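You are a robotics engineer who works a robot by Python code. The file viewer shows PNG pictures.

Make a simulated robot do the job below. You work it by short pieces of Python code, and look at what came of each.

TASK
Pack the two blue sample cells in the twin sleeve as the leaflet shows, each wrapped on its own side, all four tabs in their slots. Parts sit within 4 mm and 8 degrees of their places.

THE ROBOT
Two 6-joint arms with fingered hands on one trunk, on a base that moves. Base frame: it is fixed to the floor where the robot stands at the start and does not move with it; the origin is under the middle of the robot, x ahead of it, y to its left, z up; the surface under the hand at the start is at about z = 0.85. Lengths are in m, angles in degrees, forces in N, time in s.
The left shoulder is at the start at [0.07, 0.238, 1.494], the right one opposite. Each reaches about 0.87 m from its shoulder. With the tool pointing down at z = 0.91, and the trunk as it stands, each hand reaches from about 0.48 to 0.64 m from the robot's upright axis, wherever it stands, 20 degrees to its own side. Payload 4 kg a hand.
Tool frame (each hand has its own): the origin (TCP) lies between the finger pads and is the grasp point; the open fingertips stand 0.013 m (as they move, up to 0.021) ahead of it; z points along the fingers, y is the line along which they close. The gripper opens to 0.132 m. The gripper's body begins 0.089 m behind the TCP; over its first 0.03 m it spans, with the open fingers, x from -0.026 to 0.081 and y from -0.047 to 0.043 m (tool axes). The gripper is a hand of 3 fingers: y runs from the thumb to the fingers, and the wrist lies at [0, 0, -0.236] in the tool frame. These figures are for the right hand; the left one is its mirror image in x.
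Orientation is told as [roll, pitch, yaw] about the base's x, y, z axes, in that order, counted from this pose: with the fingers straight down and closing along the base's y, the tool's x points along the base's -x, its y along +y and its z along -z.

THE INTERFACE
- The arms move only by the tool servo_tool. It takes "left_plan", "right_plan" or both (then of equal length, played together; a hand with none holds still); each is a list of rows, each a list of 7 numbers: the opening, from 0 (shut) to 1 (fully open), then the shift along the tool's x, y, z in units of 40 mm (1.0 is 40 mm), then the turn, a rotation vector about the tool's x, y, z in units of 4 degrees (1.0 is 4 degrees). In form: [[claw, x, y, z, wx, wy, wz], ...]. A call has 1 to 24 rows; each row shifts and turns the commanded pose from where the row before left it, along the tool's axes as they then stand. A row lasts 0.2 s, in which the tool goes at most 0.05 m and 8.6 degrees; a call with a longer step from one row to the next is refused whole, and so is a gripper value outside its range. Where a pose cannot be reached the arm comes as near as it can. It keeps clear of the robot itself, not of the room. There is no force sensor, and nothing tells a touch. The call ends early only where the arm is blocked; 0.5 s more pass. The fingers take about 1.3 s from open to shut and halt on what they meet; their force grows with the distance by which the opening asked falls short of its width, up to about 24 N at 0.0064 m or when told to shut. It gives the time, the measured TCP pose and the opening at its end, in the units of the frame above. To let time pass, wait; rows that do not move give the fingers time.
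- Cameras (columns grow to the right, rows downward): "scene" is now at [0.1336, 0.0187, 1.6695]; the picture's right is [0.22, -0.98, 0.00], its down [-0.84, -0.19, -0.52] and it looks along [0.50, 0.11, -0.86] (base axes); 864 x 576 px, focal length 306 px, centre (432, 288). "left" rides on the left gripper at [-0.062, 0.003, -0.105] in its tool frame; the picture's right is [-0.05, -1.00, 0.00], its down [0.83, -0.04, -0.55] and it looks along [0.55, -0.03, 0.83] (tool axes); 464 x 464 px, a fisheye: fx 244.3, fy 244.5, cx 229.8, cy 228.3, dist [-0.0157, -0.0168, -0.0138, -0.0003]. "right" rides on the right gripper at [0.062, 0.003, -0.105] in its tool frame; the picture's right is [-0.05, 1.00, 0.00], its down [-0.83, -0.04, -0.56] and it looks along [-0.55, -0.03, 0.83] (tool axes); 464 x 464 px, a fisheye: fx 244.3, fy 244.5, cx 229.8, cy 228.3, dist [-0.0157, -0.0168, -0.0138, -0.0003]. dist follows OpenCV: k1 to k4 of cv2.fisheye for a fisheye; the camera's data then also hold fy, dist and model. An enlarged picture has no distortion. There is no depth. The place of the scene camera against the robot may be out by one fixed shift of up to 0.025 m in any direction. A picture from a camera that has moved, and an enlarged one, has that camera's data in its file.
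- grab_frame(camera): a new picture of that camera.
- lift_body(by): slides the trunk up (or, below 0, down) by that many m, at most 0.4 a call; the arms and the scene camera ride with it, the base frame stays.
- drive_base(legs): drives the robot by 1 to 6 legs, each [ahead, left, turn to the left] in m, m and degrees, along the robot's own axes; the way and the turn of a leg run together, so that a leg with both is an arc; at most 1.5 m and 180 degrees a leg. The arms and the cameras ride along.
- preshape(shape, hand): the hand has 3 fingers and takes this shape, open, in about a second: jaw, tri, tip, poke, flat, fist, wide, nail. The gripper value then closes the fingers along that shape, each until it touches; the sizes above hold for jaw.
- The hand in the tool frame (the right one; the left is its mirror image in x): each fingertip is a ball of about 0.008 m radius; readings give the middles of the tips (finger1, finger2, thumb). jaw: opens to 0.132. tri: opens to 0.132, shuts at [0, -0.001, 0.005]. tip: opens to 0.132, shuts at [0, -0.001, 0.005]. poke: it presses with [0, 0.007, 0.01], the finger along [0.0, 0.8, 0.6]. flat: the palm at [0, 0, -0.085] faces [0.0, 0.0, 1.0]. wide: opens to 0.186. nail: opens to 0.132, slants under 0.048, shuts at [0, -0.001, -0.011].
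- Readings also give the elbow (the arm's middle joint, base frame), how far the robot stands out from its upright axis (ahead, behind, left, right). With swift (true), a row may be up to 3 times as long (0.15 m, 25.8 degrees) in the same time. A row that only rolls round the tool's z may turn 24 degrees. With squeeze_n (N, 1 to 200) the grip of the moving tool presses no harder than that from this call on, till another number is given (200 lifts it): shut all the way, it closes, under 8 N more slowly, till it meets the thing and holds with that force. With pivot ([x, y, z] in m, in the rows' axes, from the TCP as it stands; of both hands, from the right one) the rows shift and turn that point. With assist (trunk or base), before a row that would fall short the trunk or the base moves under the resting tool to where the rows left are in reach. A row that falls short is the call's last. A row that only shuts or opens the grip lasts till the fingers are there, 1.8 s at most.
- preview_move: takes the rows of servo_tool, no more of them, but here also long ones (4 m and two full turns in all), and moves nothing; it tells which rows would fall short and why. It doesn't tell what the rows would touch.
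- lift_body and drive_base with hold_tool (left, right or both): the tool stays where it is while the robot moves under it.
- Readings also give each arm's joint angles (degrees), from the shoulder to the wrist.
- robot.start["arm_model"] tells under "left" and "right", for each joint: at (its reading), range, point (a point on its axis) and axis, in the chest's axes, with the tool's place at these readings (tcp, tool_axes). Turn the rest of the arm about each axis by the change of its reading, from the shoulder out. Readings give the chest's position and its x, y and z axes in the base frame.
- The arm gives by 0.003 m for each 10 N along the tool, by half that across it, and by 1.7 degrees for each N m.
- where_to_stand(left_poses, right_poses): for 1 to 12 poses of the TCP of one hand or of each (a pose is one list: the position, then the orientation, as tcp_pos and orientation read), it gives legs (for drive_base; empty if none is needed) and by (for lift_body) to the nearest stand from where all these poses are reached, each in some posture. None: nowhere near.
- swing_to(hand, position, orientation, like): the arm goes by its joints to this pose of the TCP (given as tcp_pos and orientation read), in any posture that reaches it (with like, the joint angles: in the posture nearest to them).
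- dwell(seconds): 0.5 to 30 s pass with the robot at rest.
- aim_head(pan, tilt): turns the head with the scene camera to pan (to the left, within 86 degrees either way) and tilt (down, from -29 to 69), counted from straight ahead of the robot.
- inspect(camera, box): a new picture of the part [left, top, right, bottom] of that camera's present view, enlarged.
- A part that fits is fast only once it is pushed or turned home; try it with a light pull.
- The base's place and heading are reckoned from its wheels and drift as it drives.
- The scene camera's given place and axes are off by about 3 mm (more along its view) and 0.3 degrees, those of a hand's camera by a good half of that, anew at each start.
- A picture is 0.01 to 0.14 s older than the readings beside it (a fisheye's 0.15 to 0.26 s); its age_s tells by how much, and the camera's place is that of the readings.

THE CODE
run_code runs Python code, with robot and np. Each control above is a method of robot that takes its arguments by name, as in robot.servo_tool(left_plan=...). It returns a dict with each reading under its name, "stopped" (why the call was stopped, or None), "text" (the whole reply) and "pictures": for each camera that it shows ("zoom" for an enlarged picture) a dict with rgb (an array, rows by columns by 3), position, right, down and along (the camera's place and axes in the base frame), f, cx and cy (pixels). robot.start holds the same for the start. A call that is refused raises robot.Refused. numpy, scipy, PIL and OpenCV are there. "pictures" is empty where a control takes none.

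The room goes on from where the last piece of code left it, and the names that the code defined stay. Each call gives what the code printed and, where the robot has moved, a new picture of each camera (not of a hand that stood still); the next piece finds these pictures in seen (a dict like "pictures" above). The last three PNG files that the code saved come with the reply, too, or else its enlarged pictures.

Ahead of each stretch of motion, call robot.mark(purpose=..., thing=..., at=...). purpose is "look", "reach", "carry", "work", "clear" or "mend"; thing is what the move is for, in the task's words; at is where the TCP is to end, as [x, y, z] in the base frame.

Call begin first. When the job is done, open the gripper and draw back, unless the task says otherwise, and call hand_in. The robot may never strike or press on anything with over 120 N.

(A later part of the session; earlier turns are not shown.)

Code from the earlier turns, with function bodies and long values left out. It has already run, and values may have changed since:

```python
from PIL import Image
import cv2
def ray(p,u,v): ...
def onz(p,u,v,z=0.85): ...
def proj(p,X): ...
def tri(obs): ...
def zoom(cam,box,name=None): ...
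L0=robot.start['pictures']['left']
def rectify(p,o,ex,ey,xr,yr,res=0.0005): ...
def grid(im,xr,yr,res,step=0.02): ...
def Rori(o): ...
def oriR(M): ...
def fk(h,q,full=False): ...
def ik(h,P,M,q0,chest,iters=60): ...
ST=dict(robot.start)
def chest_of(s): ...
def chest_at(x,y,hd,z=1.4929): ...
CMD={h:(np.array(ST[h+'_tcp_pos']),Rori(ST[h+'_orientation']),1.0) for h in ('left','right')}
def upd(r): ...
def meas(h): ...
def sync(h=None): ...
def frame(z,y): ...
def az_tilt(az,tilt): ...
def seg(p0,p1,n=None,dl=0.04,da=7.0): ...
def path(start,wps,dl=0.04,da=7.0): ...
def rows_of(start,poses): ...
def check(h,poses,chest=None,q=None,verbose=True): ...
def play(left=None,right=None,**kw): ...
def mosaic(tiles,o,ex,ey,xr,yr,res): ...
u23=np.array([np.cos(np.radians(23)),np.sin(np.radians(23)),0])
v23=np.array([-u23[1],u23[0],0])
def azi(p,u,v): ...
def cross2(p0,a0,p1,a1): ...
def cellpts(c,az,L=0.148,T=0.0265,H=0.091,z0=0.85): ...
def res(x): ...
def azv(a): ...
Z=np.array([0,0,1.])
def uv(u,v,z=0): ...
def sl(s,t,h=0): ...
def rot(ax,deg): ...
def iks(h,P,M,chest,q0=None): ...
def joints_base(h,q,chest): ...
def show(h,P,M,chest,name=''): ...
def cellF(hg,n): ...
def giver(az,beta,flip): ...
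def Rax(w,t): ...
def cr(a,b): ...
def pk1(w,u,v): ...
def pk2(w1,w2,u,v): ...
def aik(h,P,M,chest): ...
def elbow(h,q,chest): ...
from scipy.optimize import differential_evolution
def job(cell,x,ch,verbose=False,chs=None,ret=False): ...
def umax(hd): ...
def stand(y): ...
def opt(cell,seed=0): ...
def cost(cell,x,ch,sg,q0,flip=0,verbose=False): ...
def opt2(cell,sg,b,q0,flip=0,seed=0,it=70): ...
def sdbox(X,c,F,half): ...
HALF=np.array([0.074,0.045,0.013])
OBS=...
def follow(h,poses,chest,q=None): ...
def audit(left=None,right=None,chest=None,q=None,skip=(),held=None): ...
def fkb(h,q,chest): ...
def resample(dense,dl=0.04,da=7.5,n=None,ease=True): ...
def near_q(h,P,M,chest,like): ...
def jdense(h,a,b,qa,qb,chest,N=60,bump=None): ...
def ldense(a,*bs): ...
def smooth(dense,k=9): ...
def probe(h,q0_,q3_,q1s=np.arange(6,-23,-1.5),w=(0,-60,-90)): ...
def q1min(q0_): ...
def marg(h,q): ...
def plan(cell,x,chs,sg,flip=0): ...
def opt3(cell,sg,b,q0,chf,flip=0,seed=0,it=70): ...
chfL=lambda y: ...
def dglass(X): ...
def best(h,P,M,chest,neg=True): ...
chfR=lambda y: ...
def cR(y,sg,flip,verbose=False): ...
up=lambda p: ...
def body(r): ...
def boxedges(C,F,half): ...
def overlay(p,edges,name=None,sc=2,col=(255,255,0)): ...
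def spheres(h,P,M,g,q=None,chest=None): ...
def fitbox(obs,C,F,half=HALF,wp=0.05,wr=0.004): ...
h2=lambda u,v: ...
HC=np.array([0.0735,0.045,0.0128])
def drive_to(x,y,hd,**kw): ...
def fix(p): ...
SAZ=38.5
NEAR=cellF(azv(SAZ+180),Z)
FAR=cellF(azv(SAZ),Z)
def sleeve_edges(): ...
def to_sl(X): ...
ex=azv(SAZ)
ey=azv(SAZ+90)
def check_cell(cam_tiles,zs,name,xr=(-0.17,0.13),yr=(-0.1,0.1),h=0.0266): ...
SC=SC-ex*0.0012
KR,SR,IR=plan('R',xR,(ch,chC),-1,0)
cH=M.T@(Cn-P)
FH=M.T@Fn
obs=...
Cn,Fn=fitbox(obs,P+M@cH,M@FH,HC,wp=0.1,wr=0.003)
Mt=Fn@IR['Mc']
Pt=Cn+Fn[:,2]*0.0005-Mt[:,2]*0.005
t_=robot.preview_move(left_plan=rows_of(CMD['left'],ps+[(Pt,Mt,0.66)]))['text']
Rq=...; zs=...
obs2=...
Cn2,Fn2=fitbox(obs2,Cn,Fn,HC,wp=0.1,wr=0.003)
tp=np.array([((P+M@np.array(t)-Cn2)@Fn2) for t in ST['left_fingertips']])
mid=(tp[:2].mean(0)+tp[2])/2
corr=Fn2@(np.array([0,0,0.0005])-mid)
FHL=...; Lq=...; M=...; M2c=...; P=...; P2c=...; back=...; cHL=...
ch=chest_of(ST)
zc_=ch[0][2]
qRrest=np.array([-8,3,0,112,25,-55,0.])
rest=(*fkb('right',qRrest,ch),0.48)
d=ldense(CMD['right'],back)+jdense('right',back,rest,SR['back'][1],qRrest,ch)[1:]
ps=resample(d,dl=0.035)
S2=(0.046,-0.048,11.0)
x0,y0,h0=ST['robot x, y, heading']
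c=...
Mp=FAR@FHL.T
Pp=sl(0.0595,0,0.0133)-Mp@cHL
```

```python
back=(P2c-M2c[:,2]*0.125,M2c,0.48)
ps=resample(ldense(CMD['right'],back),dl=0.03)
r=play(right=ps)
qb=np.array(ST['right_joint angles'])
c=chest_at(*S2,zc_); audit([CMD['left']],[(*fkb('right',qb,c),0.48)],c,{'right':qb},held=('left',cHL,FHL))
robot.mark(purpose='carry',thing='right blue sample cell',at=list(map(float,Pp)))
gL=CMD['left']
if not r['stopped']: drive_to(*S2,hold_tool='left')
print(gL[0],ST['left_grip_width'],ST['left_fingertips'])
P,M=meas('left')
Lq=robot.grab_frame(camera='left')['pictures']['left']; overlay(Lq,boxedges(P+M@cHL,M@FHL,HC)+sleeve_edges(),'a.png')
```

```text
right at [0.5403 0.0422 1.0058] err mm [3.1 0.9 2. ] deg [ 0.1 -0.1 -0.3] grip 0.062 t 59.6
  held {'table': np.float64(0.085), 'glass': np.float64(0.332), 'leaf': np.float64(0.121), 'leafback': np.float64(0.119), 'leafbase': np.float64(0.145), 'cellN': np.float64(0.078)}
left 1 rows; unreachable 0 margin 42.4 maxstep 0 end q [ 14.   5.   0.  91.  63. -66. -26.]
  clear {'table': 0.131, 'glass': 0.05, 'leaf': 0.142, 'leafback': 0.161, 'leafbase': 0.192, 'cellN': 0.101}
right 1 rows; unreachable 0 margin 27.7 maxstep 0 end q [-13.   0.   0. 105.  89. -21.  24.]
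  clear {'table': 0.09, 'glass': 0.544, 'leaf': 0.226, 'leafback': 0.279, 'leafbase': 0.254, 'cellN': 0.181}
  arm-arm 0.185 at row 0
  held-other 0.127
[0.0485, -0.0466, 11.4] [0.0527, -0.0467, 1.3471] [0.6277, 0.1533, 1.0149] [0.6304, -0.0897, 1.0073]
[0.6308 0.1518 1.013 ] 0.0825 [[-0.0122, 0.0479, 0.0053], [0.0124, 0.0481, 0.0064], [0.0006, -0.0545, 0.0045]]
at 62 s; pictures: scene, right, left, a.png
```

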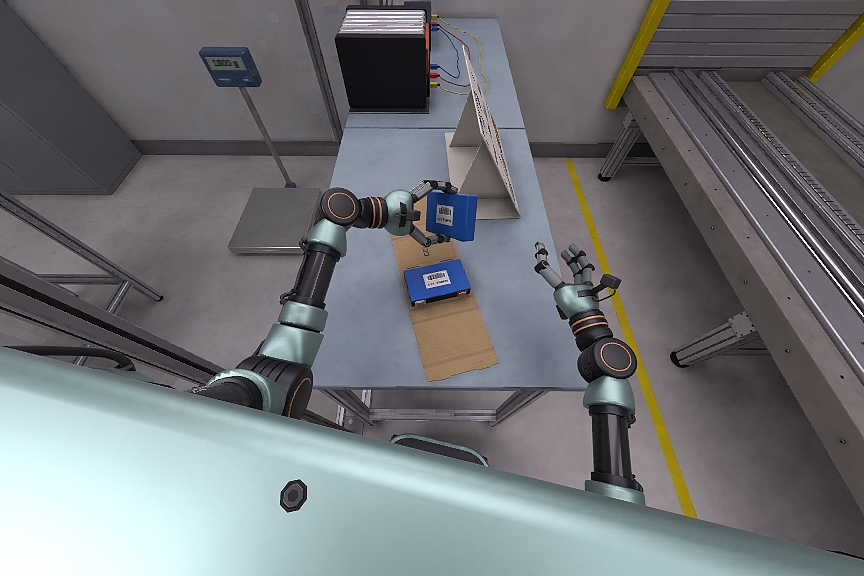

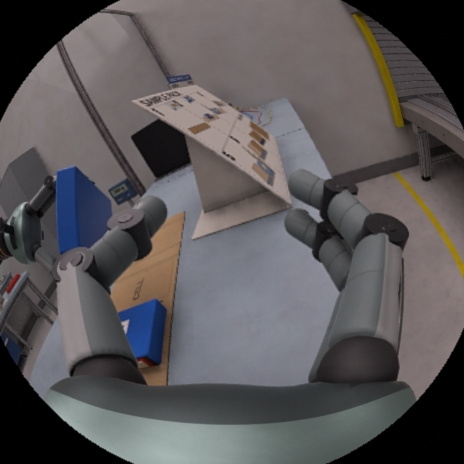

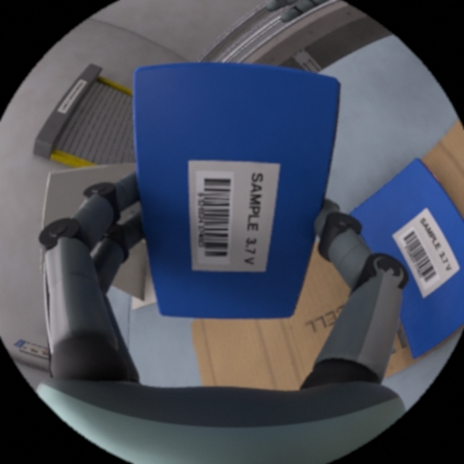

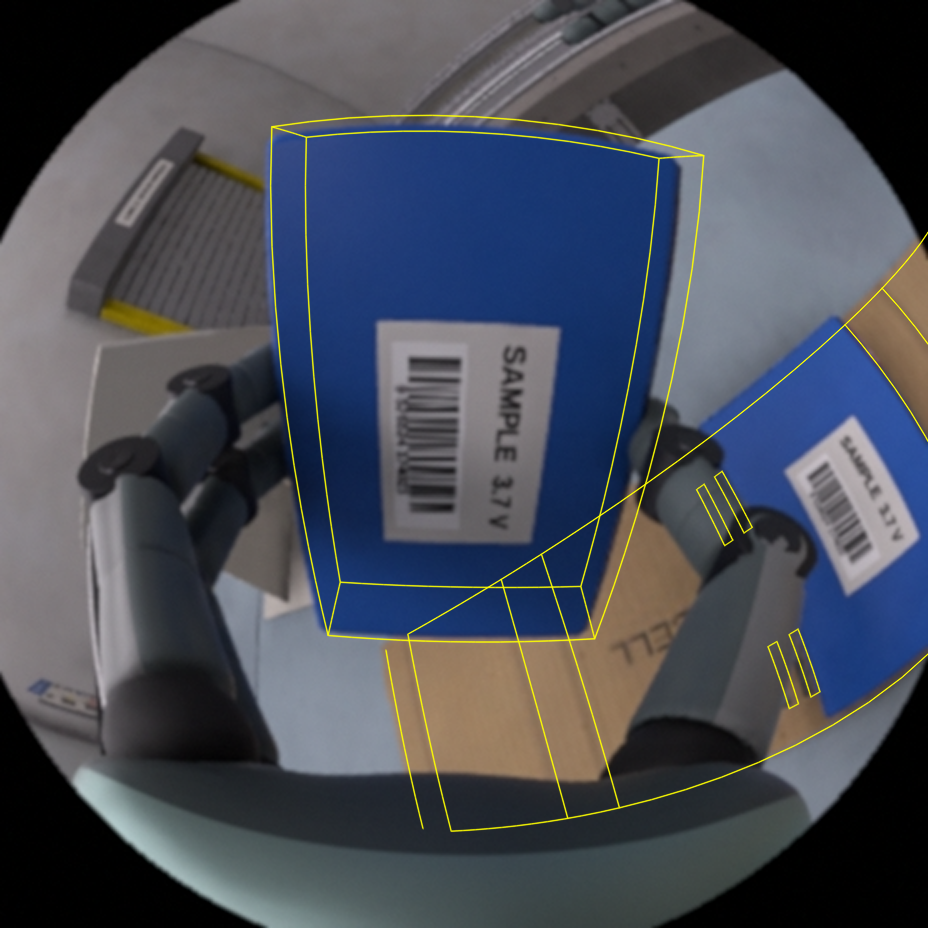

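```python
obs2=[(Lq,h2(267,131),(-1,-1,1)),(Lq,h2(681,160),(-1,1,1)),(Lq,h2(320,634),(1,-1,1)),(Lq,h2(588,637),(1,1,1)),
 (Lq,h2(376,320),(-30/73.5,-20/45,1.04)),(Lq,h2(560,327),(-30/73.5,20/45,1.04)),(Lq,h2(385,541),(30/73.5,-20/45,1.04)),(Lq,h2(531,543),(30/73.5,20/45,1.04))]
Cn,Fn=fitbox(obs2,P+M@cHL,M@FHL,HC,wp=0.05,wr=0.002)
cHL=M.T@(Cn-P); FHL=M.T@Fn; print(cHL,FHL,[((P+M@np.array(t)-Cn)@Fn*1000).round(1) for t in ST['left_fingertips']])
ch=chest_of(ST); Mp=FAR@FHL.T; Pp=sl(0.0600,0,0.0133)-Mp@cHL
tgt=(Pp+Z*0.018,Mp,0.0); hi=(Pp+Z*0.06,Mp,0.0)
d=jdense('left',CMD['left'],hi,ST['left_joint angles'],best('left',hi[0],Mp,ch)[1],ch)
d=smooth(d+ldense(d[-1],tgt)[1:],8); ps=resample(d,dl=0.025,da=7)
audit(ps,None,held=('left',cHL,FHL))
t_=robot.preview_move(left_plan=rows_of(CMD['left'],ps[-24:]))['text']; print(t_)
```

```text
fit shift mm [ 4.2 -0.1  0.4] turn [ 0.8 -0.1  1.5] res [0.7 0.9 0.4 1.  0.4 0.2 0.3 0.2]
[0.0027 0.0019 0.0077] [[ 0.9968 -0.0109 -0.0786]
 [-0.0126 -0.9997 -0.0205]
 [-0.0783  0.0214 -0.9967]] [array([-15.3, -45.9,   2.6]), array([  9.2, -46.3,  -0.5]), array([-1.1, 56.3,  4.5])]
  held {'table': np.float64(0.013), 'glass': np.float64(0.239), 'leaf': np.float64(0.104), 'leafback': np.float64(0.077), 'leafbase': np.float64(0.054), 'cellN': np.float64(0.001)}
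left 25 rows; unreachable 0 margin 15.8 maxstep 5.0 end q [  47.  -11.    0.   43.  -12.  -92. -145.]
  clear {'table': 0.029, 'glass': 0.051, 'leaf': 0.078, 'leafback': 0.117, 'leafbase': 0.111, 'cellN': 0.044}
  arm-arm 0.184 at row 0
  held-other 0.127
every row is in reach
left fingertips at the last pose, as now bent (base frame): [[0.592, 0.196, 0.885], [0.607, 0.177, 0.883], [0.68, 0.249, 0.887]]
at 62 s; pictures: scene
```

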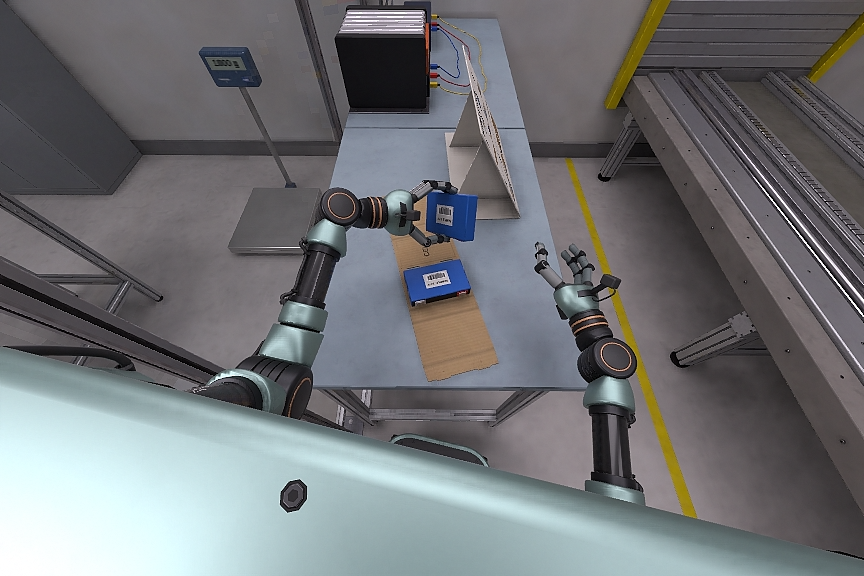

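```python
cHL[1]=-0.0025; Pp=sl(0.0600,0,0.0133)-Mp@cHL
tgt=(Pp+Z*0.018,Mp,0.0); hi=(Pp+Z*0.065,Mp,0.0)
d=jdense('left',CMD['left'],hi,ST['left_joint angles'],best('left',hi[0],Mp,ch)[1],ch)
d=[(p+Z*0.04*np.sin(np.pi*i/(len(d)-1)),m,g) for i,(p,m,g) in enumerate(d)]
d=smooth(d+ldense(d[-1],tgt)[1:],6); ps=resample(d,dl=0.025,da=7.4)
audit(ps,None,held=('left',cHL,FHL))
t_=robot.preview_move(left_plan=rows_of(CMD['left'],ps[-24:]))['text']; print(t_)
```

```text
held {'table': np.float64(0.02), 'glass': np.float64(0.239), 'leaf': np.float64(0.087), 'leafback': np.float64(0.078), 'leafbase': np.float64(0.054), 'cellN': np.float64(0.025)}
left 24 rows; unreachable 0 margin 14.4 maxstep 6.0 end q [  46.  -12.    0.   45.  -12.  -93. -145.]
  clear {'table': 0.029, 'glass': 0.051, 'leaf': 0.08, 'leafback': 0.123, 'leafbase': 0.12, 'cellN': 0.041}
  arm-arm 0.182 at row 10
  held-other 0.126
every row is in reach
left fingertips at the last pose, as now bent (base frame): [[0.589, 0.193, 0.885], [0.604, 0.174, 0.883], [0.677, 0.246, 0.887]]
at 62 s; pictures: scene
```

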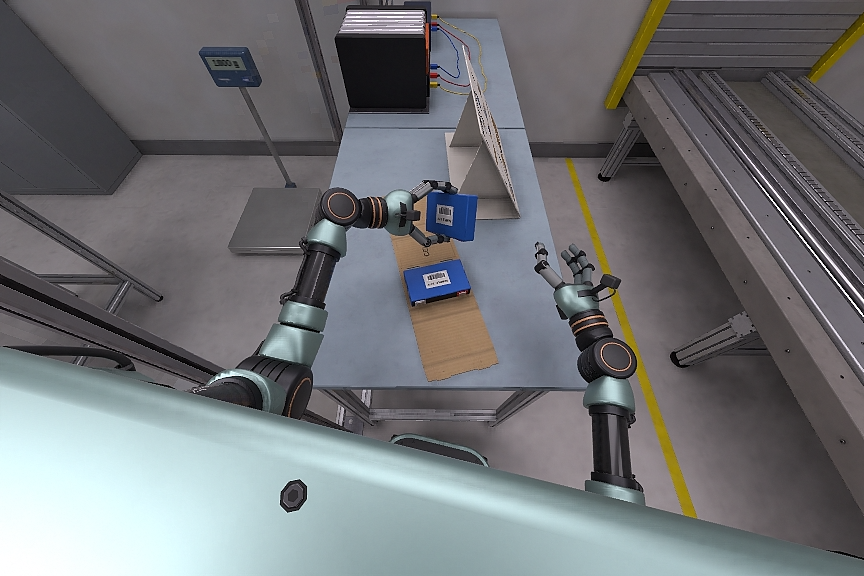

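```python
robot.mark(purpose='carry',thing='right blue sample cell',at=list(map(float,Pp)))
r=play(left=ps); print(ST['left_fingertips'])
P,M=meas('left'); Cc=P+M@cHL; print(to_sl(Cc))
TL_=[zoom('left',[x,y,x+130,y+130]) for x in (30,120,210,300) for y in (30,120,210)]
zs=fix(zoom('scene',[360,215,500,310],'b.png'))
check_cell(TL_,[zs],'a.png',xr=(-0.13,0.17),h=Cc[2]-SC[2]+0.0133)
```

```text
left at [0.6338 0.2138 0.8896] err mm [ 0.8  0.4 -2.5] deg [-0.1  0.3  0.3] grip 0.0825 t 68.3
[[-0.0122, 0.0479, 0.0053], [0.0124, 0.0481, 0.0064], [0.0006, -0.0545, 0.0045]]
[60.8652 -0.1321 28.7923]
at 68 s; pictures: scene, left, b.png, a.png
```

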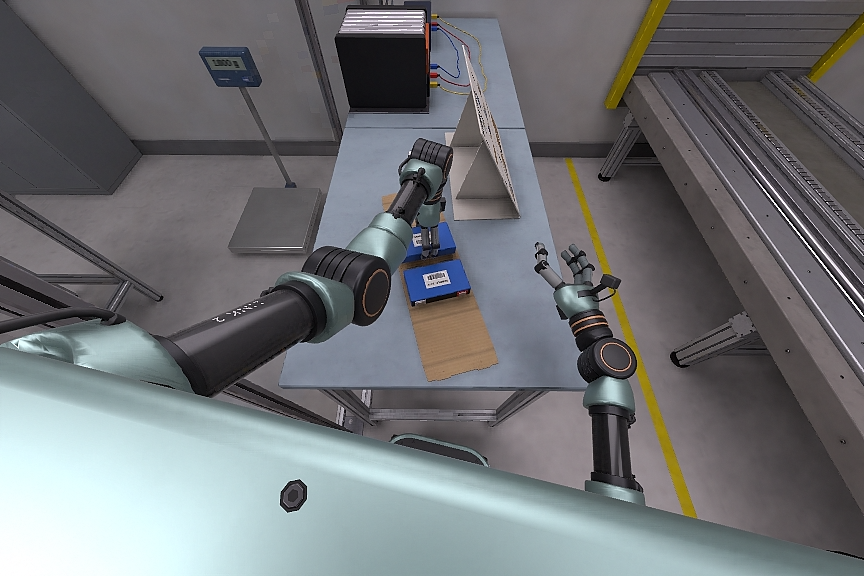

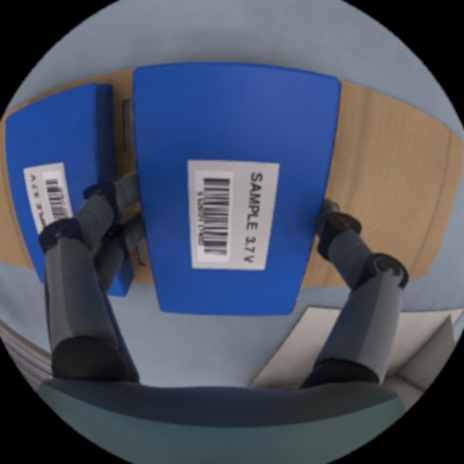

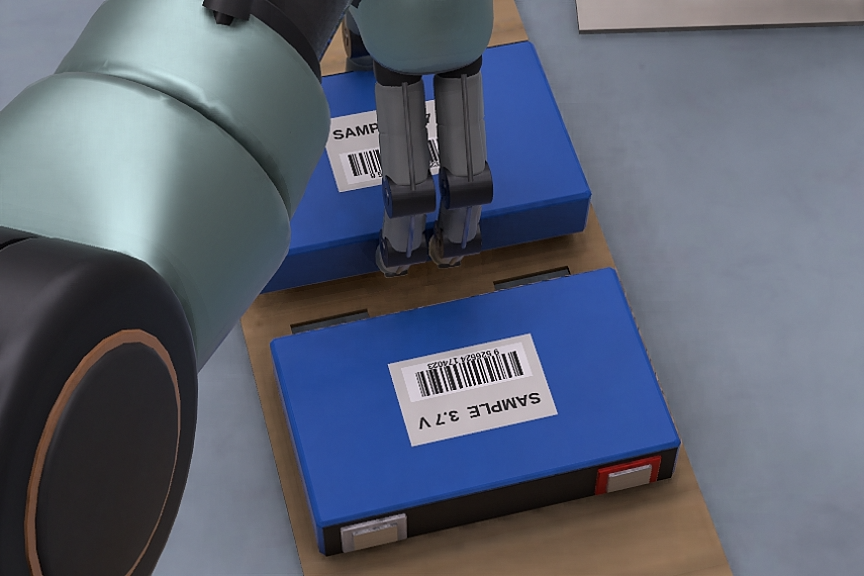

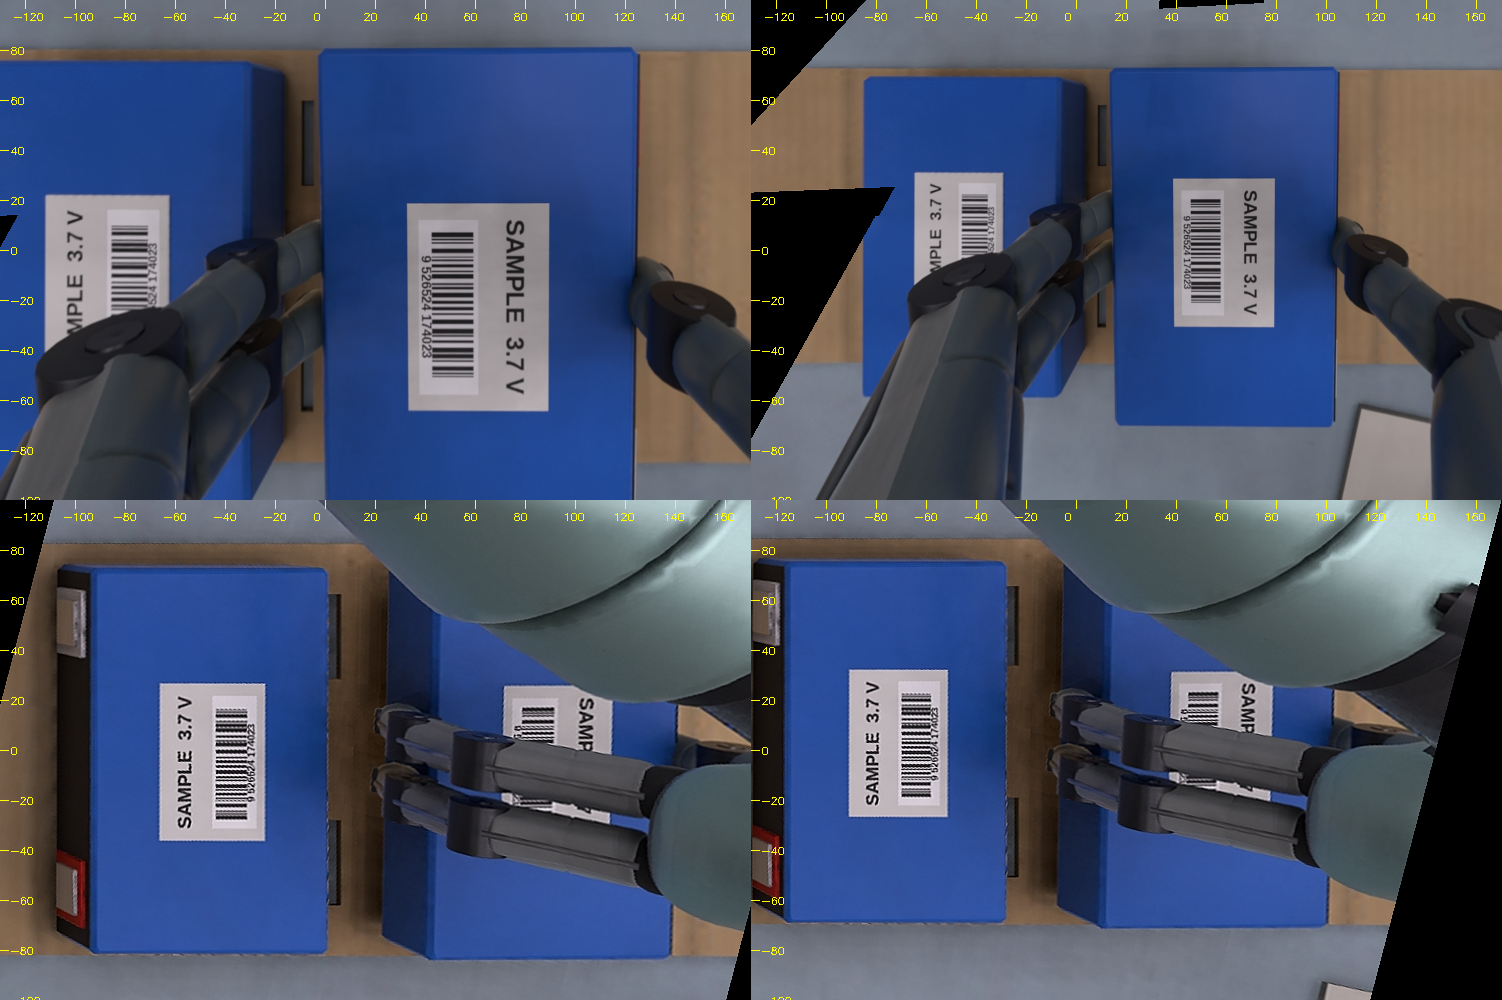

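```python
Pc,Mc_,_=CMD['left']; P1=Pc-ex*0.002-ey*0.0005
Mlev=rot(ex,-1.5)@Mc_   # raise the low (-t) end
print((Mlev@Mc_.T@(-ey))[2])
r=play(left=[(P1-Z*h_,Mlev,0.0) for h_ in (0.006,0.012,0.016,0.018)])
P,M=meas('left'); print(to_sl(P+M@cHL),ST['left_fingertips'])
TL_=[zoom('left',[x,y,x+130,y+130]) for x in (30,120,210,300) for y in (30,120,210)]
zs=fix(zoom('scene',[360,215,500,310]))
check_cell(TL_,[zs],'a.png',xr=(-0.13,0.17))
```

```text
0.026176948307873284
left at [0.6341 0.2123 0.8759] err mm [2.4 0.6 1.8] deg [-0.2  0.3  0.2] grip 0.0825 t 69.5
[60.1514 -1.7096 15.1491] [[-0.0123, 0.0488, 0.0052], [0.0124, 0.0481, 0.0064], [-0.0005, -0.0526, 0.0057]]
at 69 s; pictures: scene, left, a.png
```

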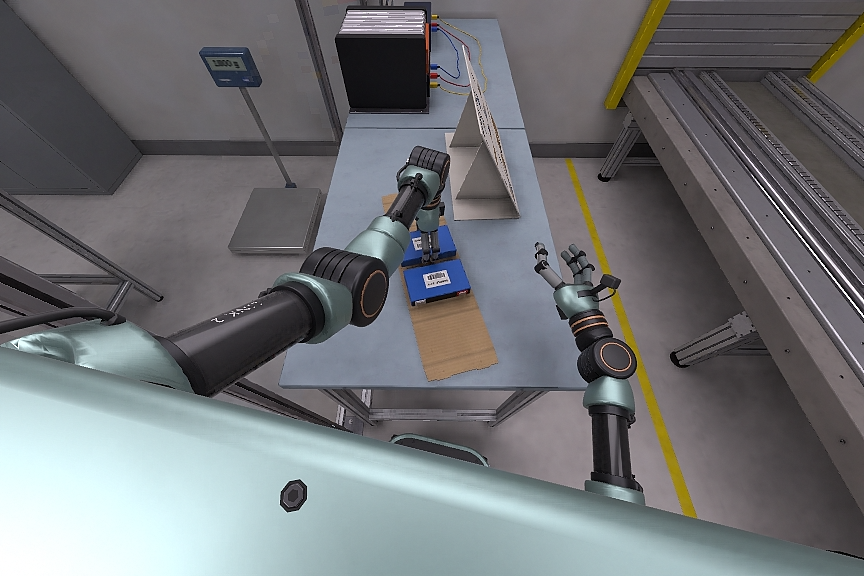

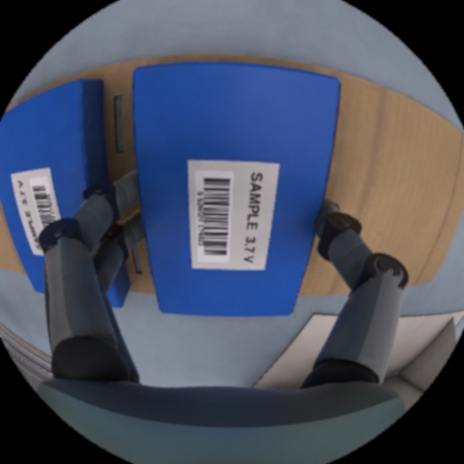

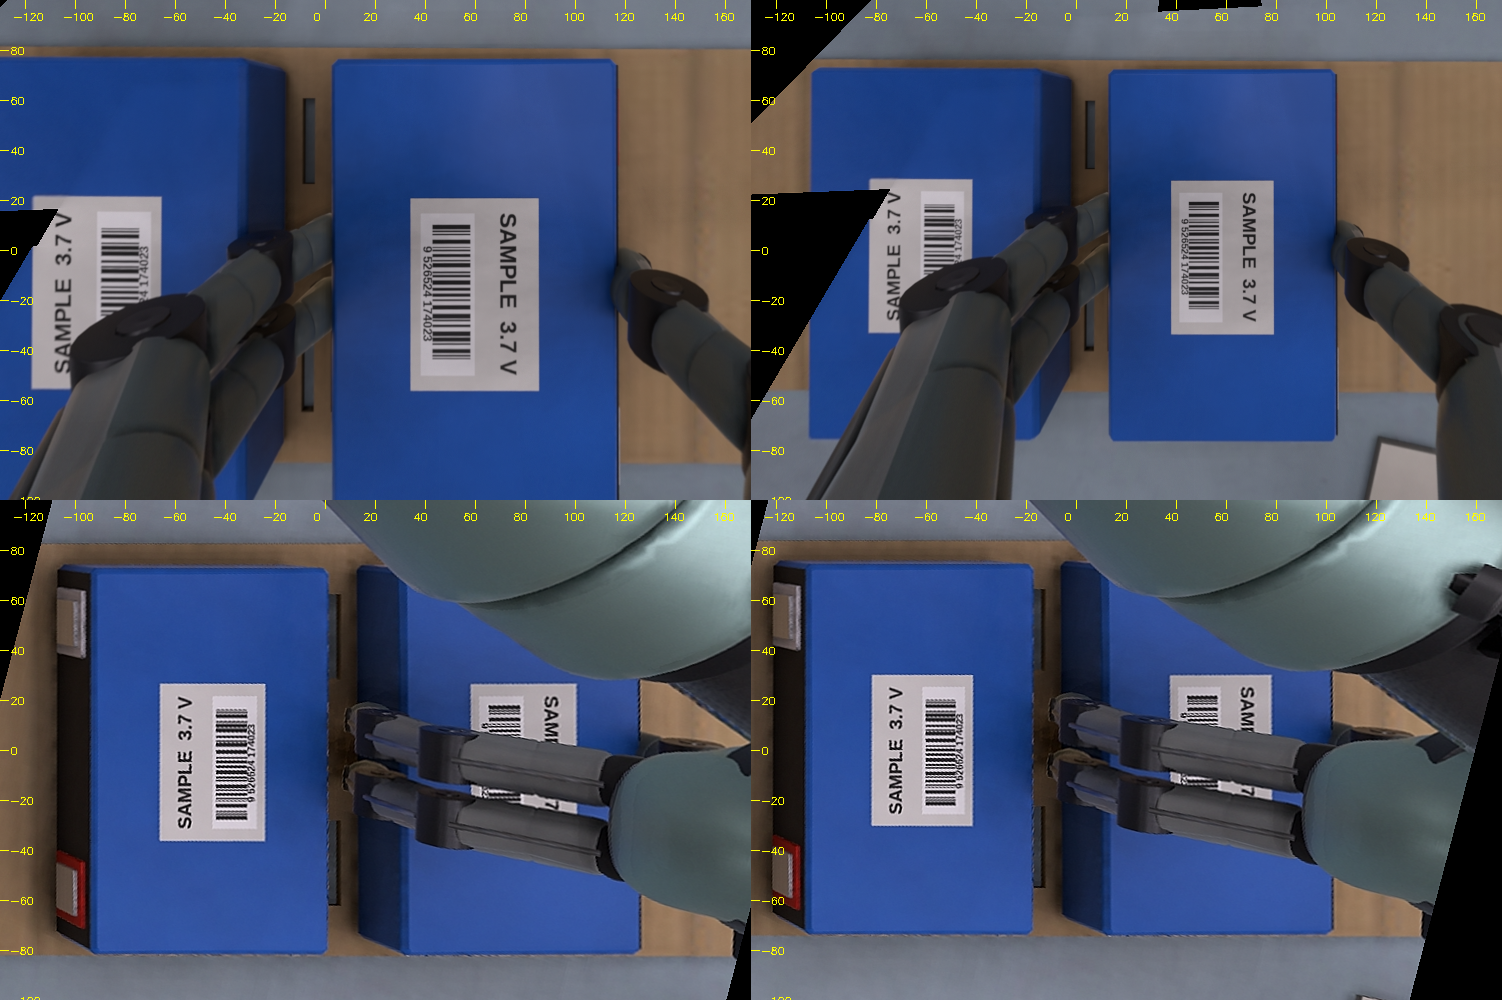

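```python
SC=SC-ex*0.0012-ey*0.0006
OBS['cellN']=(sl(-0.0594,0,0.0133),NEAR,HALF); OBS['cellF']=(sl(0.0598,0,0.0133),FAR,HALF)
def sframe(tilt,lean=0,yaw=0):
    # fingers on the +s side, tool tilted forward (+) about t, leaning toward +t (+) about s
    M=frame(-Z,azv(SAZ)); return rot(azv(SAZ),lean)@rot(azv(SAZ+90),-tilt)@rot(Z,yaw)@M
print(sframe(30)[:,2]@ex,sframe(0,20)[:,2]@ey)
def ev(y,verbose=False):
    s_,t_,hd,zc=y; p=sl(s_,t_); c=chest_at(p[0],p[1],hd,zc)
    T={'lip':('right',sl(-0.27,0,0.01),sframe(0)),'lipup':('right',sl(-0.27,0,0.07),sframe(0)),'bend':('right',sl(-0.25,0,0.02),sframe(-35)),'lift':('right',sl(-0.225,0,0.08),sframe(-35)),
       'under':('right',sl(-0.22,0,0.02),sframe(50)),'push':('right',sl(-0.12,0,0.11),sframe(55)),'press':('right',sl(-0.02,0,0.045),sframe(30,15)),
       'Lprop':('left',sl(-0.2,0.05,0.02),sframe(20,-50)),'Lpress':('left',sl(-0.02,0.045,0.045),sframe(30,-20))}
    ms={k:best(*v,c) for k,v in T.items()}
    if verbose:
        print(p,p@u23,p@v23)
        for k,v in ms.items(): print(k,round(v[0],1),None if v[1] is None else v[1].round())
    return sum(max(0,14-v[0])**2*(0.3 if k[0]=='L' else 1) for k,v in ms.items())+1000*max(0,p@u23-umax(hd))
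s=differential_evolution(ev,[(-0.85,-0.55),(-0.1,0.3),(15,60),(1.3,1.49)],popsize=10,maxiter=40,seed=0,polish=False); print(s.x,s.fun); ev(s.x,True)
```

```text
0.49999999999999994 0.3420201433256687
[-0.5762  0.297  21.7507  1.4892] 2237.8598185768365
[-0.047   0.0485  0.853 ] -0.024310965328495315 0.06298735330809034
lip 7.5 [ -5.  -7.   0.  88.  -7. -83. -16.]
lipup 2.8 [ -7.  -8.   0. 100.  -8. -93. -18.]
bend 7.2 [ 32.  -8.   0.  30. -13. -98.  -8.]
lift 4.7 [  30.  -10.    0.   45.  -15. -110.  -10.]
under 25.5 [-22.  -1.   0.  88.  37. -21. -47.]
push 11.8 [-13.  -5.   0.  95.  23. -31. -34.]
press 21.9 [ 23.  -3.   0.  51.  23. -51. -23.]
Lprop -53.9 [ -8. -27.   0.  62.  37. -28. -15.]
Lpress -28.7 [ 47. -27.   0.  -3. -63. -20.  91.]
at 69 s; pictures: none, as the robot has not moved
```

```python
ch=chest_of(ST); Pc,Mc_,_=CMD['left']
qLrest=np.array([5,-5,0,112,5,-65,-110.]); rest=(*fkb('left',qLrest,ch),0.77); print(rest[0])
upP=(Pc+Z*0.05,Mc_,0.77)
d=smooth(ldense((Pc,Mc_,0.77),upP)+jdense('left',upP,rest,ST['left_joint angles'],qLrest,ch)[1:],5)
ps=resample(d,dl=0.035); audit(ps,None)
robot.mark(purpose='clear',thing='right blue sample cell',at=list(map(float,rest[0])))
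r=play(left=[(Pc,Mc_,0.77)])
r=play(left=ps)
robot.mark(purpose='reach',thing='near lip of the twin sleeve',at=list(map(float,sl(-0.27,0,0.01))))
r=upd(robot.preshape(shape='nail',hand='right')); print(r['text'])
zs=fix(zoom('scene',[360,215,500,310]))
check_cell(None,[zs],'a.png',xr=(-0.13,0.17))
z_=zoom('scene',[515,225,635,315],'b.png')
```

```text
[0.6072 0.2503 1.0077]
left 12 rows; unreachable 0 margin 6.6 maxstep 7.0 end q [   5.   -5.    0.  112.    5.  -65. -110.]
  clear {'table': 0.027, 'glass': 0.099, 'leaf': 0.085, 'leafback': 0.126, 'leafbase': 0.104, 'cellN': 0.005, 'cellF': 0.005}
  arm-arm 0.194 at row 0
left at [0.6345 0.2117 0.8727] err mm [ 2.8 -0.  -1.4] deg [0.1 0.1 0.2] grip 0.1017 t 70.8
left at [0.6104 0.2508 1.0086] err mm [3.2 0.5 0.9] deg [ 0.1  0.4 -0. ] grip 0.102 t 73.7
clock: 74.6
left_tcp_pos: [0.61, 0.2508, 1.0086]
left_orientation: [-10.8, 51.8, 167.6]
left_grip_width: 0.102
left_shape: jaw
left_fingertips: [[-0.0121, 0.0574, 0.0068], [0.0115, 0.0578, 0.0057], [-0.001, -0.0598, 0.004]]
left_joint angles: [5.4, -5.6, 0.0, 112.2, 4.3, -65.8, -110.3]
left_elbow: [0.1337, 0.1784, 1.0329]
right_tcp_pos: [0.6293, -0.0883, 1.0078]
right_orientation: [-91.3, 67.4, 120.7]
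right_grip_width: 0.1306
right_shape: nail
right_fingertips: [[0.0119, 0.0736, 0.0052], [-0.0119, 0.0733, 0.005], [-0.0002, -0.0741, 0.0049]]
right_joint angles: [-13.4, 0.0, 0.0, 104.5, 88.8, -21.0, 24.1]
right_elbow: [0.1195, -0.2769, 1.0303]
trunk travel left (down, up): [-0.794, 0.146]
robot x, y, heading: [0.0484, -0.0466, 11.4]
stands out: [0.644, 0.269, 0.298, 0.293]
chest position: [0.0501, -0.0468, 1.3472]
chest axes: [[0.9809, 0.1943, -0.0016], [-0.1943, 0.9809, 0.0001], [0.0016, 0.0002, 1.0]]
head pan, tilt: [12.6, 58.7]
at 75 s; pictures: scene, right, left, a.png, b.png
```

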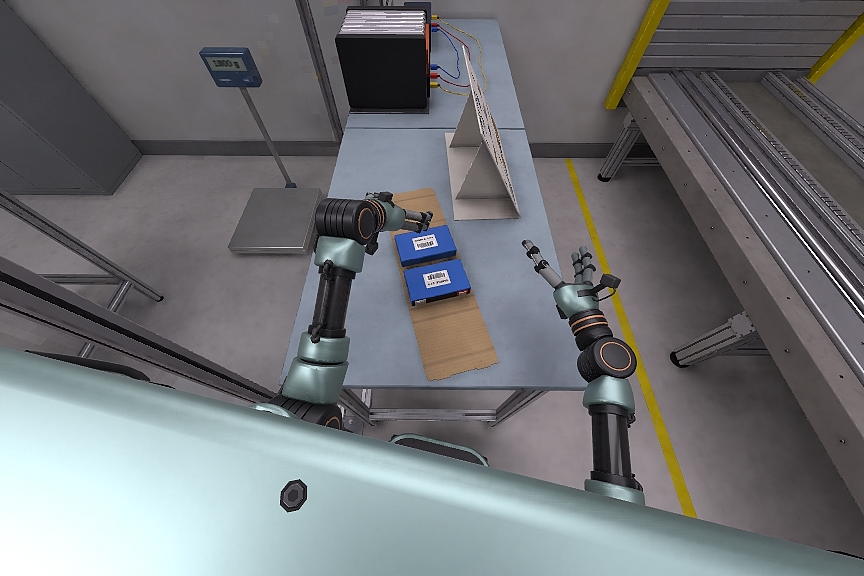

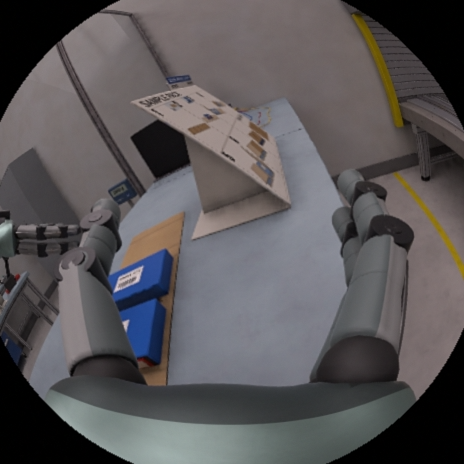

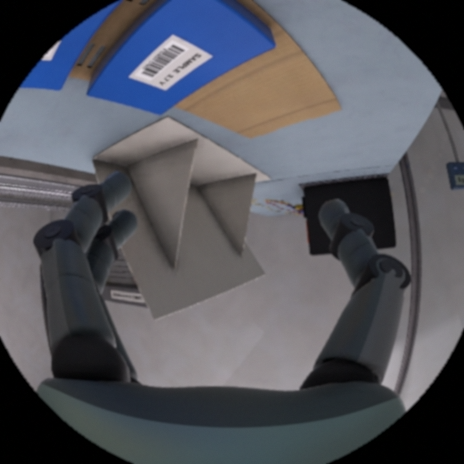

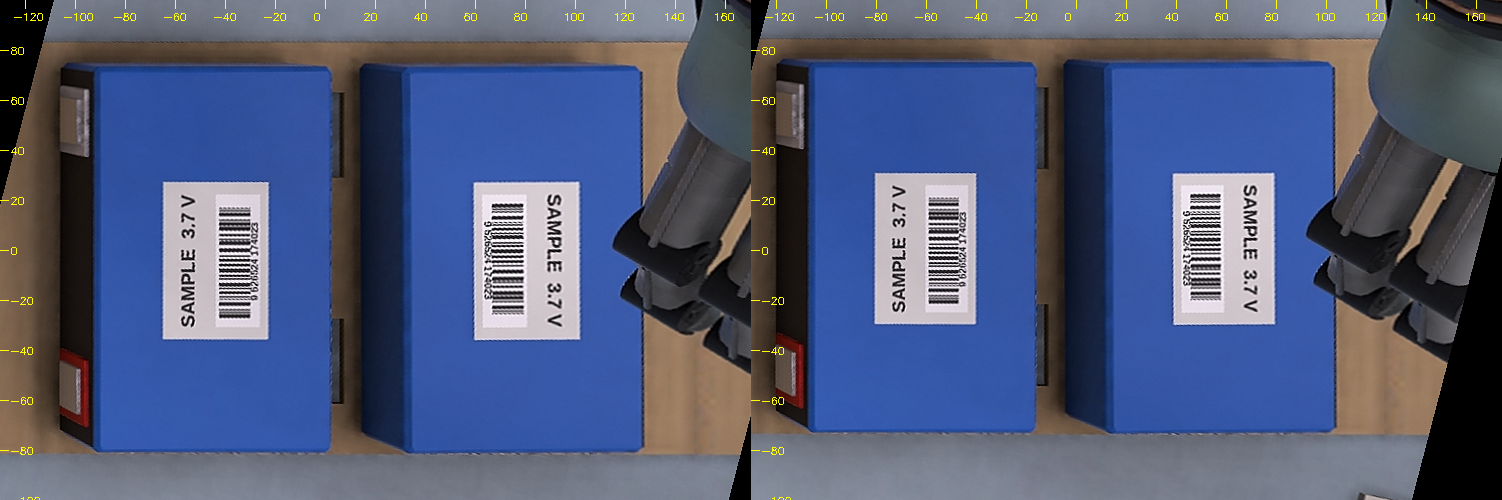

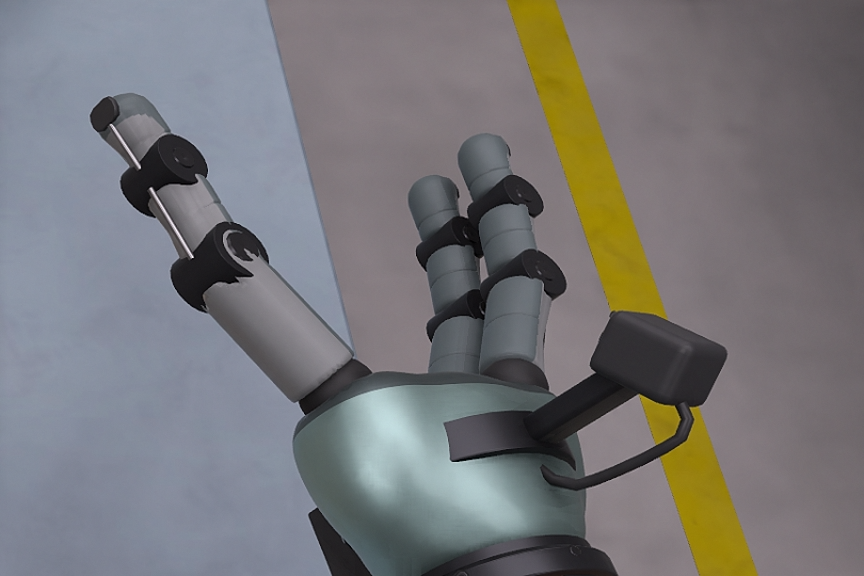

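```python
def ev(y,verbose=False):
    s_,t_,hd,zc=y; p=sl(s_,t_); c=chest_at(p[0],p[1],hd,zc)
    T={'lip':('left',sl(-0.27,0,0.0),sframe(0)),'lipup':('left',sl(-0.27,0,0.06),sframe(0)),'bend':('left',sl(-0.25,0,0.02),sframe(-35)),'lift':('left',sl(-0.24,0,0.06),sframe(-35)),
       'under':('left',sl(-0.22,0,0.02),sframe(50)),'push':('left',sl(-0.12,0,0.11),sframe(55,-10)),'press':('left',sl(-0.02,0,0.045),sframe(30,-10)),
       'Rprop':('right',sl(-0.2,-0.06,0.02),sframe(15,65)),'Rlook':('right',sl(-0.15,-0.2,0.06),sframe(10,45)),'Rpress':('right',sl(-0.01,-0.085,0.025),sframe(25,55))}
    ms={k:best(*v,c) for k,v in T.items()}
    if verbose:
        print(p,p@u23,p@v23)
        for k,v in ms.items(): print(k,round(v[0],1),None if v[1] is None else v[1].round())
    return sum(max(0,14-v[0])**2*(0.15 if k[0]=='R' else 1) for k,v in ms.items())+10000*max(0,p@u23-umax(hd))
s=differential_evolution(ev,[(-0.85,-0.55),(-0.35,0.1),(0,60),(1.3,1.49)],popsize=10,maxiter=50,seed=0,polish=False); print(s.x,s.fun); ev(s.x,True); yF=s.x
```

```text
[-0.704  -0.2821 49.8693  1.3465] 1162.5965871260685
[ 0.2135 -0.4842  0.853 ] 0.007286438574962229 -0.5291610131875986
lip 4.6 [  12.   -8.    0.   91.   -8. -104.  -12.]
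lipup 1.2 [  15.   -9.    0.   99.   -9. -114.  -13.]
bend 3.0 [  51.   -7.    0.   24.   -7. -111.   -5.]
lift -3.8 [  51.   -8.    0.   33.   -8. -119.   -6.]
under 14.3 [-12.  -4.   0. 106.   9. -46. -18.]
push 19.1 [  6.  -3.   0. 101.  16. -55. -10.]
press 20.9 [ 41.  -4.   0.  50.  12. -63. -10.]
Rprop -37.2 [  7. -22.   0.  71.  46. -54.  -3.]
Rlook 0.7 [ 13.  -9.   0.  88.  32. -80.  16.]
Rpress -3.1 [ 48. -13.   0.  16.  61. -31. -14.]
at 75 s; pictures: none, as the robot has not moved
```

```python
def ev(y,verbose=False):
    s_,t_,hd,zc,fw=y; p=sl(s_,t_); c=chest_at(p[0],p[1],hd,zc); p2=p+azv(hd)*fw; c2=chest_at(p2[0],p2[1],hd,zc)
    T={'lip':('left',sl(-0.27,0,0.0),sframe(0),c),'lipup':('left',sl(-0.27,0,0.06),sframe(0),c),'bend':('left',sl(-0.25,0,0.02),sframe(-30),c),'lift':('left',sl(-0.24,0,0.05),sframe(-30),c),
       'under':('left',sl(-0.22,0,0.02),sframe(45,-10),c),'push':('left',sl(-0.12,0,0.11),sframe(55,-10),c),'press':('left',sl(-0.02,0,0.045),sframe(25,-10),c2),
       'Rlook':('right',sl(-0.2,-0.25,0.08),sframe(10,40),c),'Rpress':('right',sl(-0.01,-0.085,0.025),sframe(20,55),c2)}
    ms={k:best(*v) for k,v in T.items()}
    if verbose:
        print(p,p@u23,p@v23)
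        for k,v in ms.items(): print(k,round(v[0],1),None if v[1] is None else v[1].round())
    return sum(max(0,12-v[0])**2*(0.1 if k[0]=='R' else 1) for k,v in ms.items())+10000*max(0,p2@u23-umax(hd))+20*fw+20*np.linalg.norm(p[:2]-[0.05,-0.05])
s=differential_evolution(ev,[(-0.85,-0.55),(-0.35,0.1),(0,60),(1.3,1.49),(0,0.2)],popsize=10,maxiter=60,seed=0,polish=False); print(s.x,s.fun); ev(s.x,True); yF=s.x
```

```text
[-0.7778 -0.1428 32.124   1.3704  0.1396] 189.56326699062922
[ 0.069  -0.4212  0.853 ] -0.10104925872583004 -0.41469418710651595
lip 9.8 [ 13.  -6.   0.  86.  -6. -99.   7.]
lipup 5.4 [  15.   -7.    0.   95.   -7. -110.    6.]
bend 7.3 [  47.   -2.    0.   30.    3. -107.    8.]
lift 2.8 [  48.   -2.    0.   35.    3. -112.    9.]
under 13.9 [ -9.  -5.   0. 101.  -0. -47.   8.]
push 16.4 [  5.  -4.   0.  98.  -3. -47.  11.]
press 34.8 [ 15.   2.   0.  88.   9. -77.   8.]
Rlook 19.6 [ 28.  -5.   0.  69.  35. -88.   1.]
Rpress -3.5 [ 45. -18.   0.  15.  56. -46. -22.]
at 75 s; pictures: none, as the robot has not moved
```

```python
for n,px in dict(greenA=(398,318),greenB=(415,285),greenC=(425,365),leg=(445,225),leg2=(426,298),stand=(258,378)).items():
    print(n,onz(L0,*px,z=0.0).round(2),onz(L0,*px,z=0.5).round(2))
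F1=(0.078,-0.432,33.0); zF=1.39
x0,y0,h0=ST['robot x, y, heading']; qL=np.array(ST['left_joint angles']); qR=np.array(ST['right_joint angles'])
for f in (0.33,0.66,1):
    c=chest_at(x0+(F1[0]-x0)*f,y0+(F1[1]-y0)*f,h0+(F1[2]-h0)*f,zF); print('--',f)
    audit([(*fkb('left',qL,c),0.77)],[(*fkb('right',qR,c),1.0)],c,{'left':qL,'right':qR})
for k,v in {'lip':(sl(-0.27,0,0.0),sframe(0)),'lipup':(sl(-0.27,0,0.05),sframe(0)),'bend':(sl(-0.25,0,0.02),sframe(-30)),'under':(sl(-0.22,0,0.02),sframe(45,-10))}.items(): print(k,best('left',*v,c))
```

```text
greenA [-1.38 -1.66  0.  ] [-0.57 -0.82  0.5 ]
greenB [-0.84 -1.54  0.  ] [-0.26 -0.75  0.5 ]
greenC [-4.45 -5.24  0.  ] [-2.31 -2.84  0.5 ]
leg [-0.16 -1.51  0.  ] [ 0.12 -0.73  0.5 ]
leg2 [-1.1  -1.96  0.  ] [-0.41 -0.98  0.5 ]
stand [-2.57 -0.23  0.  ] [-1.24 -0.    0.5 ]
-- 0.33
left 1 rows; unreachable 0 margin 10.7 maxstep 0 end q [   5.   -6.    0.  112.    4.  -66. -110.]
  clear {'table': 0.177, 'glass': 0.212, 'leaf': 0.179, 'leafback': 0.221, 'leafbase': 0.256, 'cellN': 0.147, 'cellF': 0.154}
right 1 rows; unreachable 0 margin 27.7 maxstep 0 end q [-13.   0.   0. 104.  89. -21.  24.]
  clear {'table': 0.131, 'glass': 0.578, 'leaf': 0.259, 'leafback': 0.304, 'leafbase': 0.283, 'cellN': 0.24, 'cellF': 0.287}
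  arm-arm 0.199 at row 0
-- 0.66
left 1 rows; unreachable 0 margin 10.7 maxstep 0 end q [   5.   -6.    0.  112.    4.  -66. -110.]
  clear {'table': 0.177, 'glass': 0.281, 'leaf': 0.219, 'leafback': 0.273, 'leafbase': 0.298, 'cellN': 0.147, 'cellF': 0.178}
right 1 rows; unreachable 0 margin 27.7 maxstep 0 end q [-13.   0.   0. 104.  89. -21.  24.]
  clear {'table': 0.146, 'glass': 0.632, 'leaf': 0.303, 'leafback': 0.344, 'leafbase': 0.314, 'cellN': 0.277, 'cellF': 0.334}
  arm-arm 0.199 at row 0
-- 1
left 1 rows; unreachable 0 margin 10.7 maxstep 0 end q [   5.   -6.    0.  112.    4.  -66. -110.]
  clear {'table': 0.177, 'glass': 0.345, 'leaf': 0.281, 'leafback': 0.34, 'leafbase': 0.352, 'cellN': 0.163, 'cellF': 0.221}
right 1 rows; unreachable 0 margin 27.7 maxstep 0 end q [-13.   0.   0. 104.  89. -21.  24.]
  clear {'table': 0.183, 'glass': 0.686, 'leaf': 0.349, 'leafback': 0.399, 'leafbase': 0.355, 'cellN': 0.324, 'cellF': 0.39}
  arm-arm 0.199 at row 0
lip (np.float64(13.496761803207168), array([ 13.3195,  -4.7011,   0.    ,  82.3231,  -4.5588, -95.817 ,
         6.1338]))
lipup (np.float64(10.414675882027097), array([  14.0898,   -5.2877,    0.    ,   90.3475,   -5.2582, -104.5853,
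          5.4763]))
bend (-99, None)
under (np.float64(19.516084440725567), array([ -8.0346,  -2.6946,   0.    ,  97.5298,   2.2293, -43.9728,
         7.2183]))
at 75 s; pictures: none, as the robot has not moved
```

```python
F1=(0.092,-0.425,33.0); zF=1.375; c=chest_at(*F1,zF)
for k,v in {'lip':(sl(-0.27,0,0.0),sframe(0)),'lipup':(sl(-0.27,0,0.04),sframe(0)),'bend':(sl(-0.25,0,0.01),sframe(-30)),'under':(sl(-0.22,0,0.02),sframe(45,-10))}.items(): print(k,best('left',*v,c))
robot.mark(purpose='reach',thing='near lip of the twin sleeve',at=list(map(float,sl(-0.27,0,0.01))))
drive_to(*F1)
body(robot.lift_body(by=float(zF-ST['chest position'][2])))
r=upd(robot.preshape(shape='nail',hand='left')); CMD['left']=(*CMD['left'][:2],1.0); CMD['right']=(*CMD['right'][:2],1.0)
Sq=fix(robot.grab_frame(camera='scene')['pictures']['scene']); overlay(Sq,sleeve_edges(),'a.png',sc=1.5)
```

```text
lip (np.float64(12.984473956208465), array([ 10.5427,  -4.8718,   0.    ,  88.6613,  -4.8149, -99.3584,
         5.6211]))
lipup (np.float64(8.664403026285555), array([  11.4797,   -5.3711,    0.    ,   94.7272,   -5.4443, -106.3356,
          5.0503]))
bend (np.float64(6.90086666899758), array([  42.6216,   -1.6556,    0.    ,   35.5259,    2.4003, -108.0991,
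          7.0741]))
under (np.float64(19.728193564560573), array([-11.0076,  -2.6239,   0.    , 103.0193,   2.3455, -46.4953,
         7.1871]))
[0.1006, -0.4337, 33.3] [0.1023, -0.4336, 1.3475] [0.5077, 0.0511, 1.0074] [0.6544, -0.2547, 1.0068]
[0.1006, -0.4338, 33.3] [0.1023, -0.436, 1.3741] [0.5093, 0.0525, 1.0353] [0.6551, -0.2541, 1.0339]
at 80 s; pictures: scene, right, left, a.png
```

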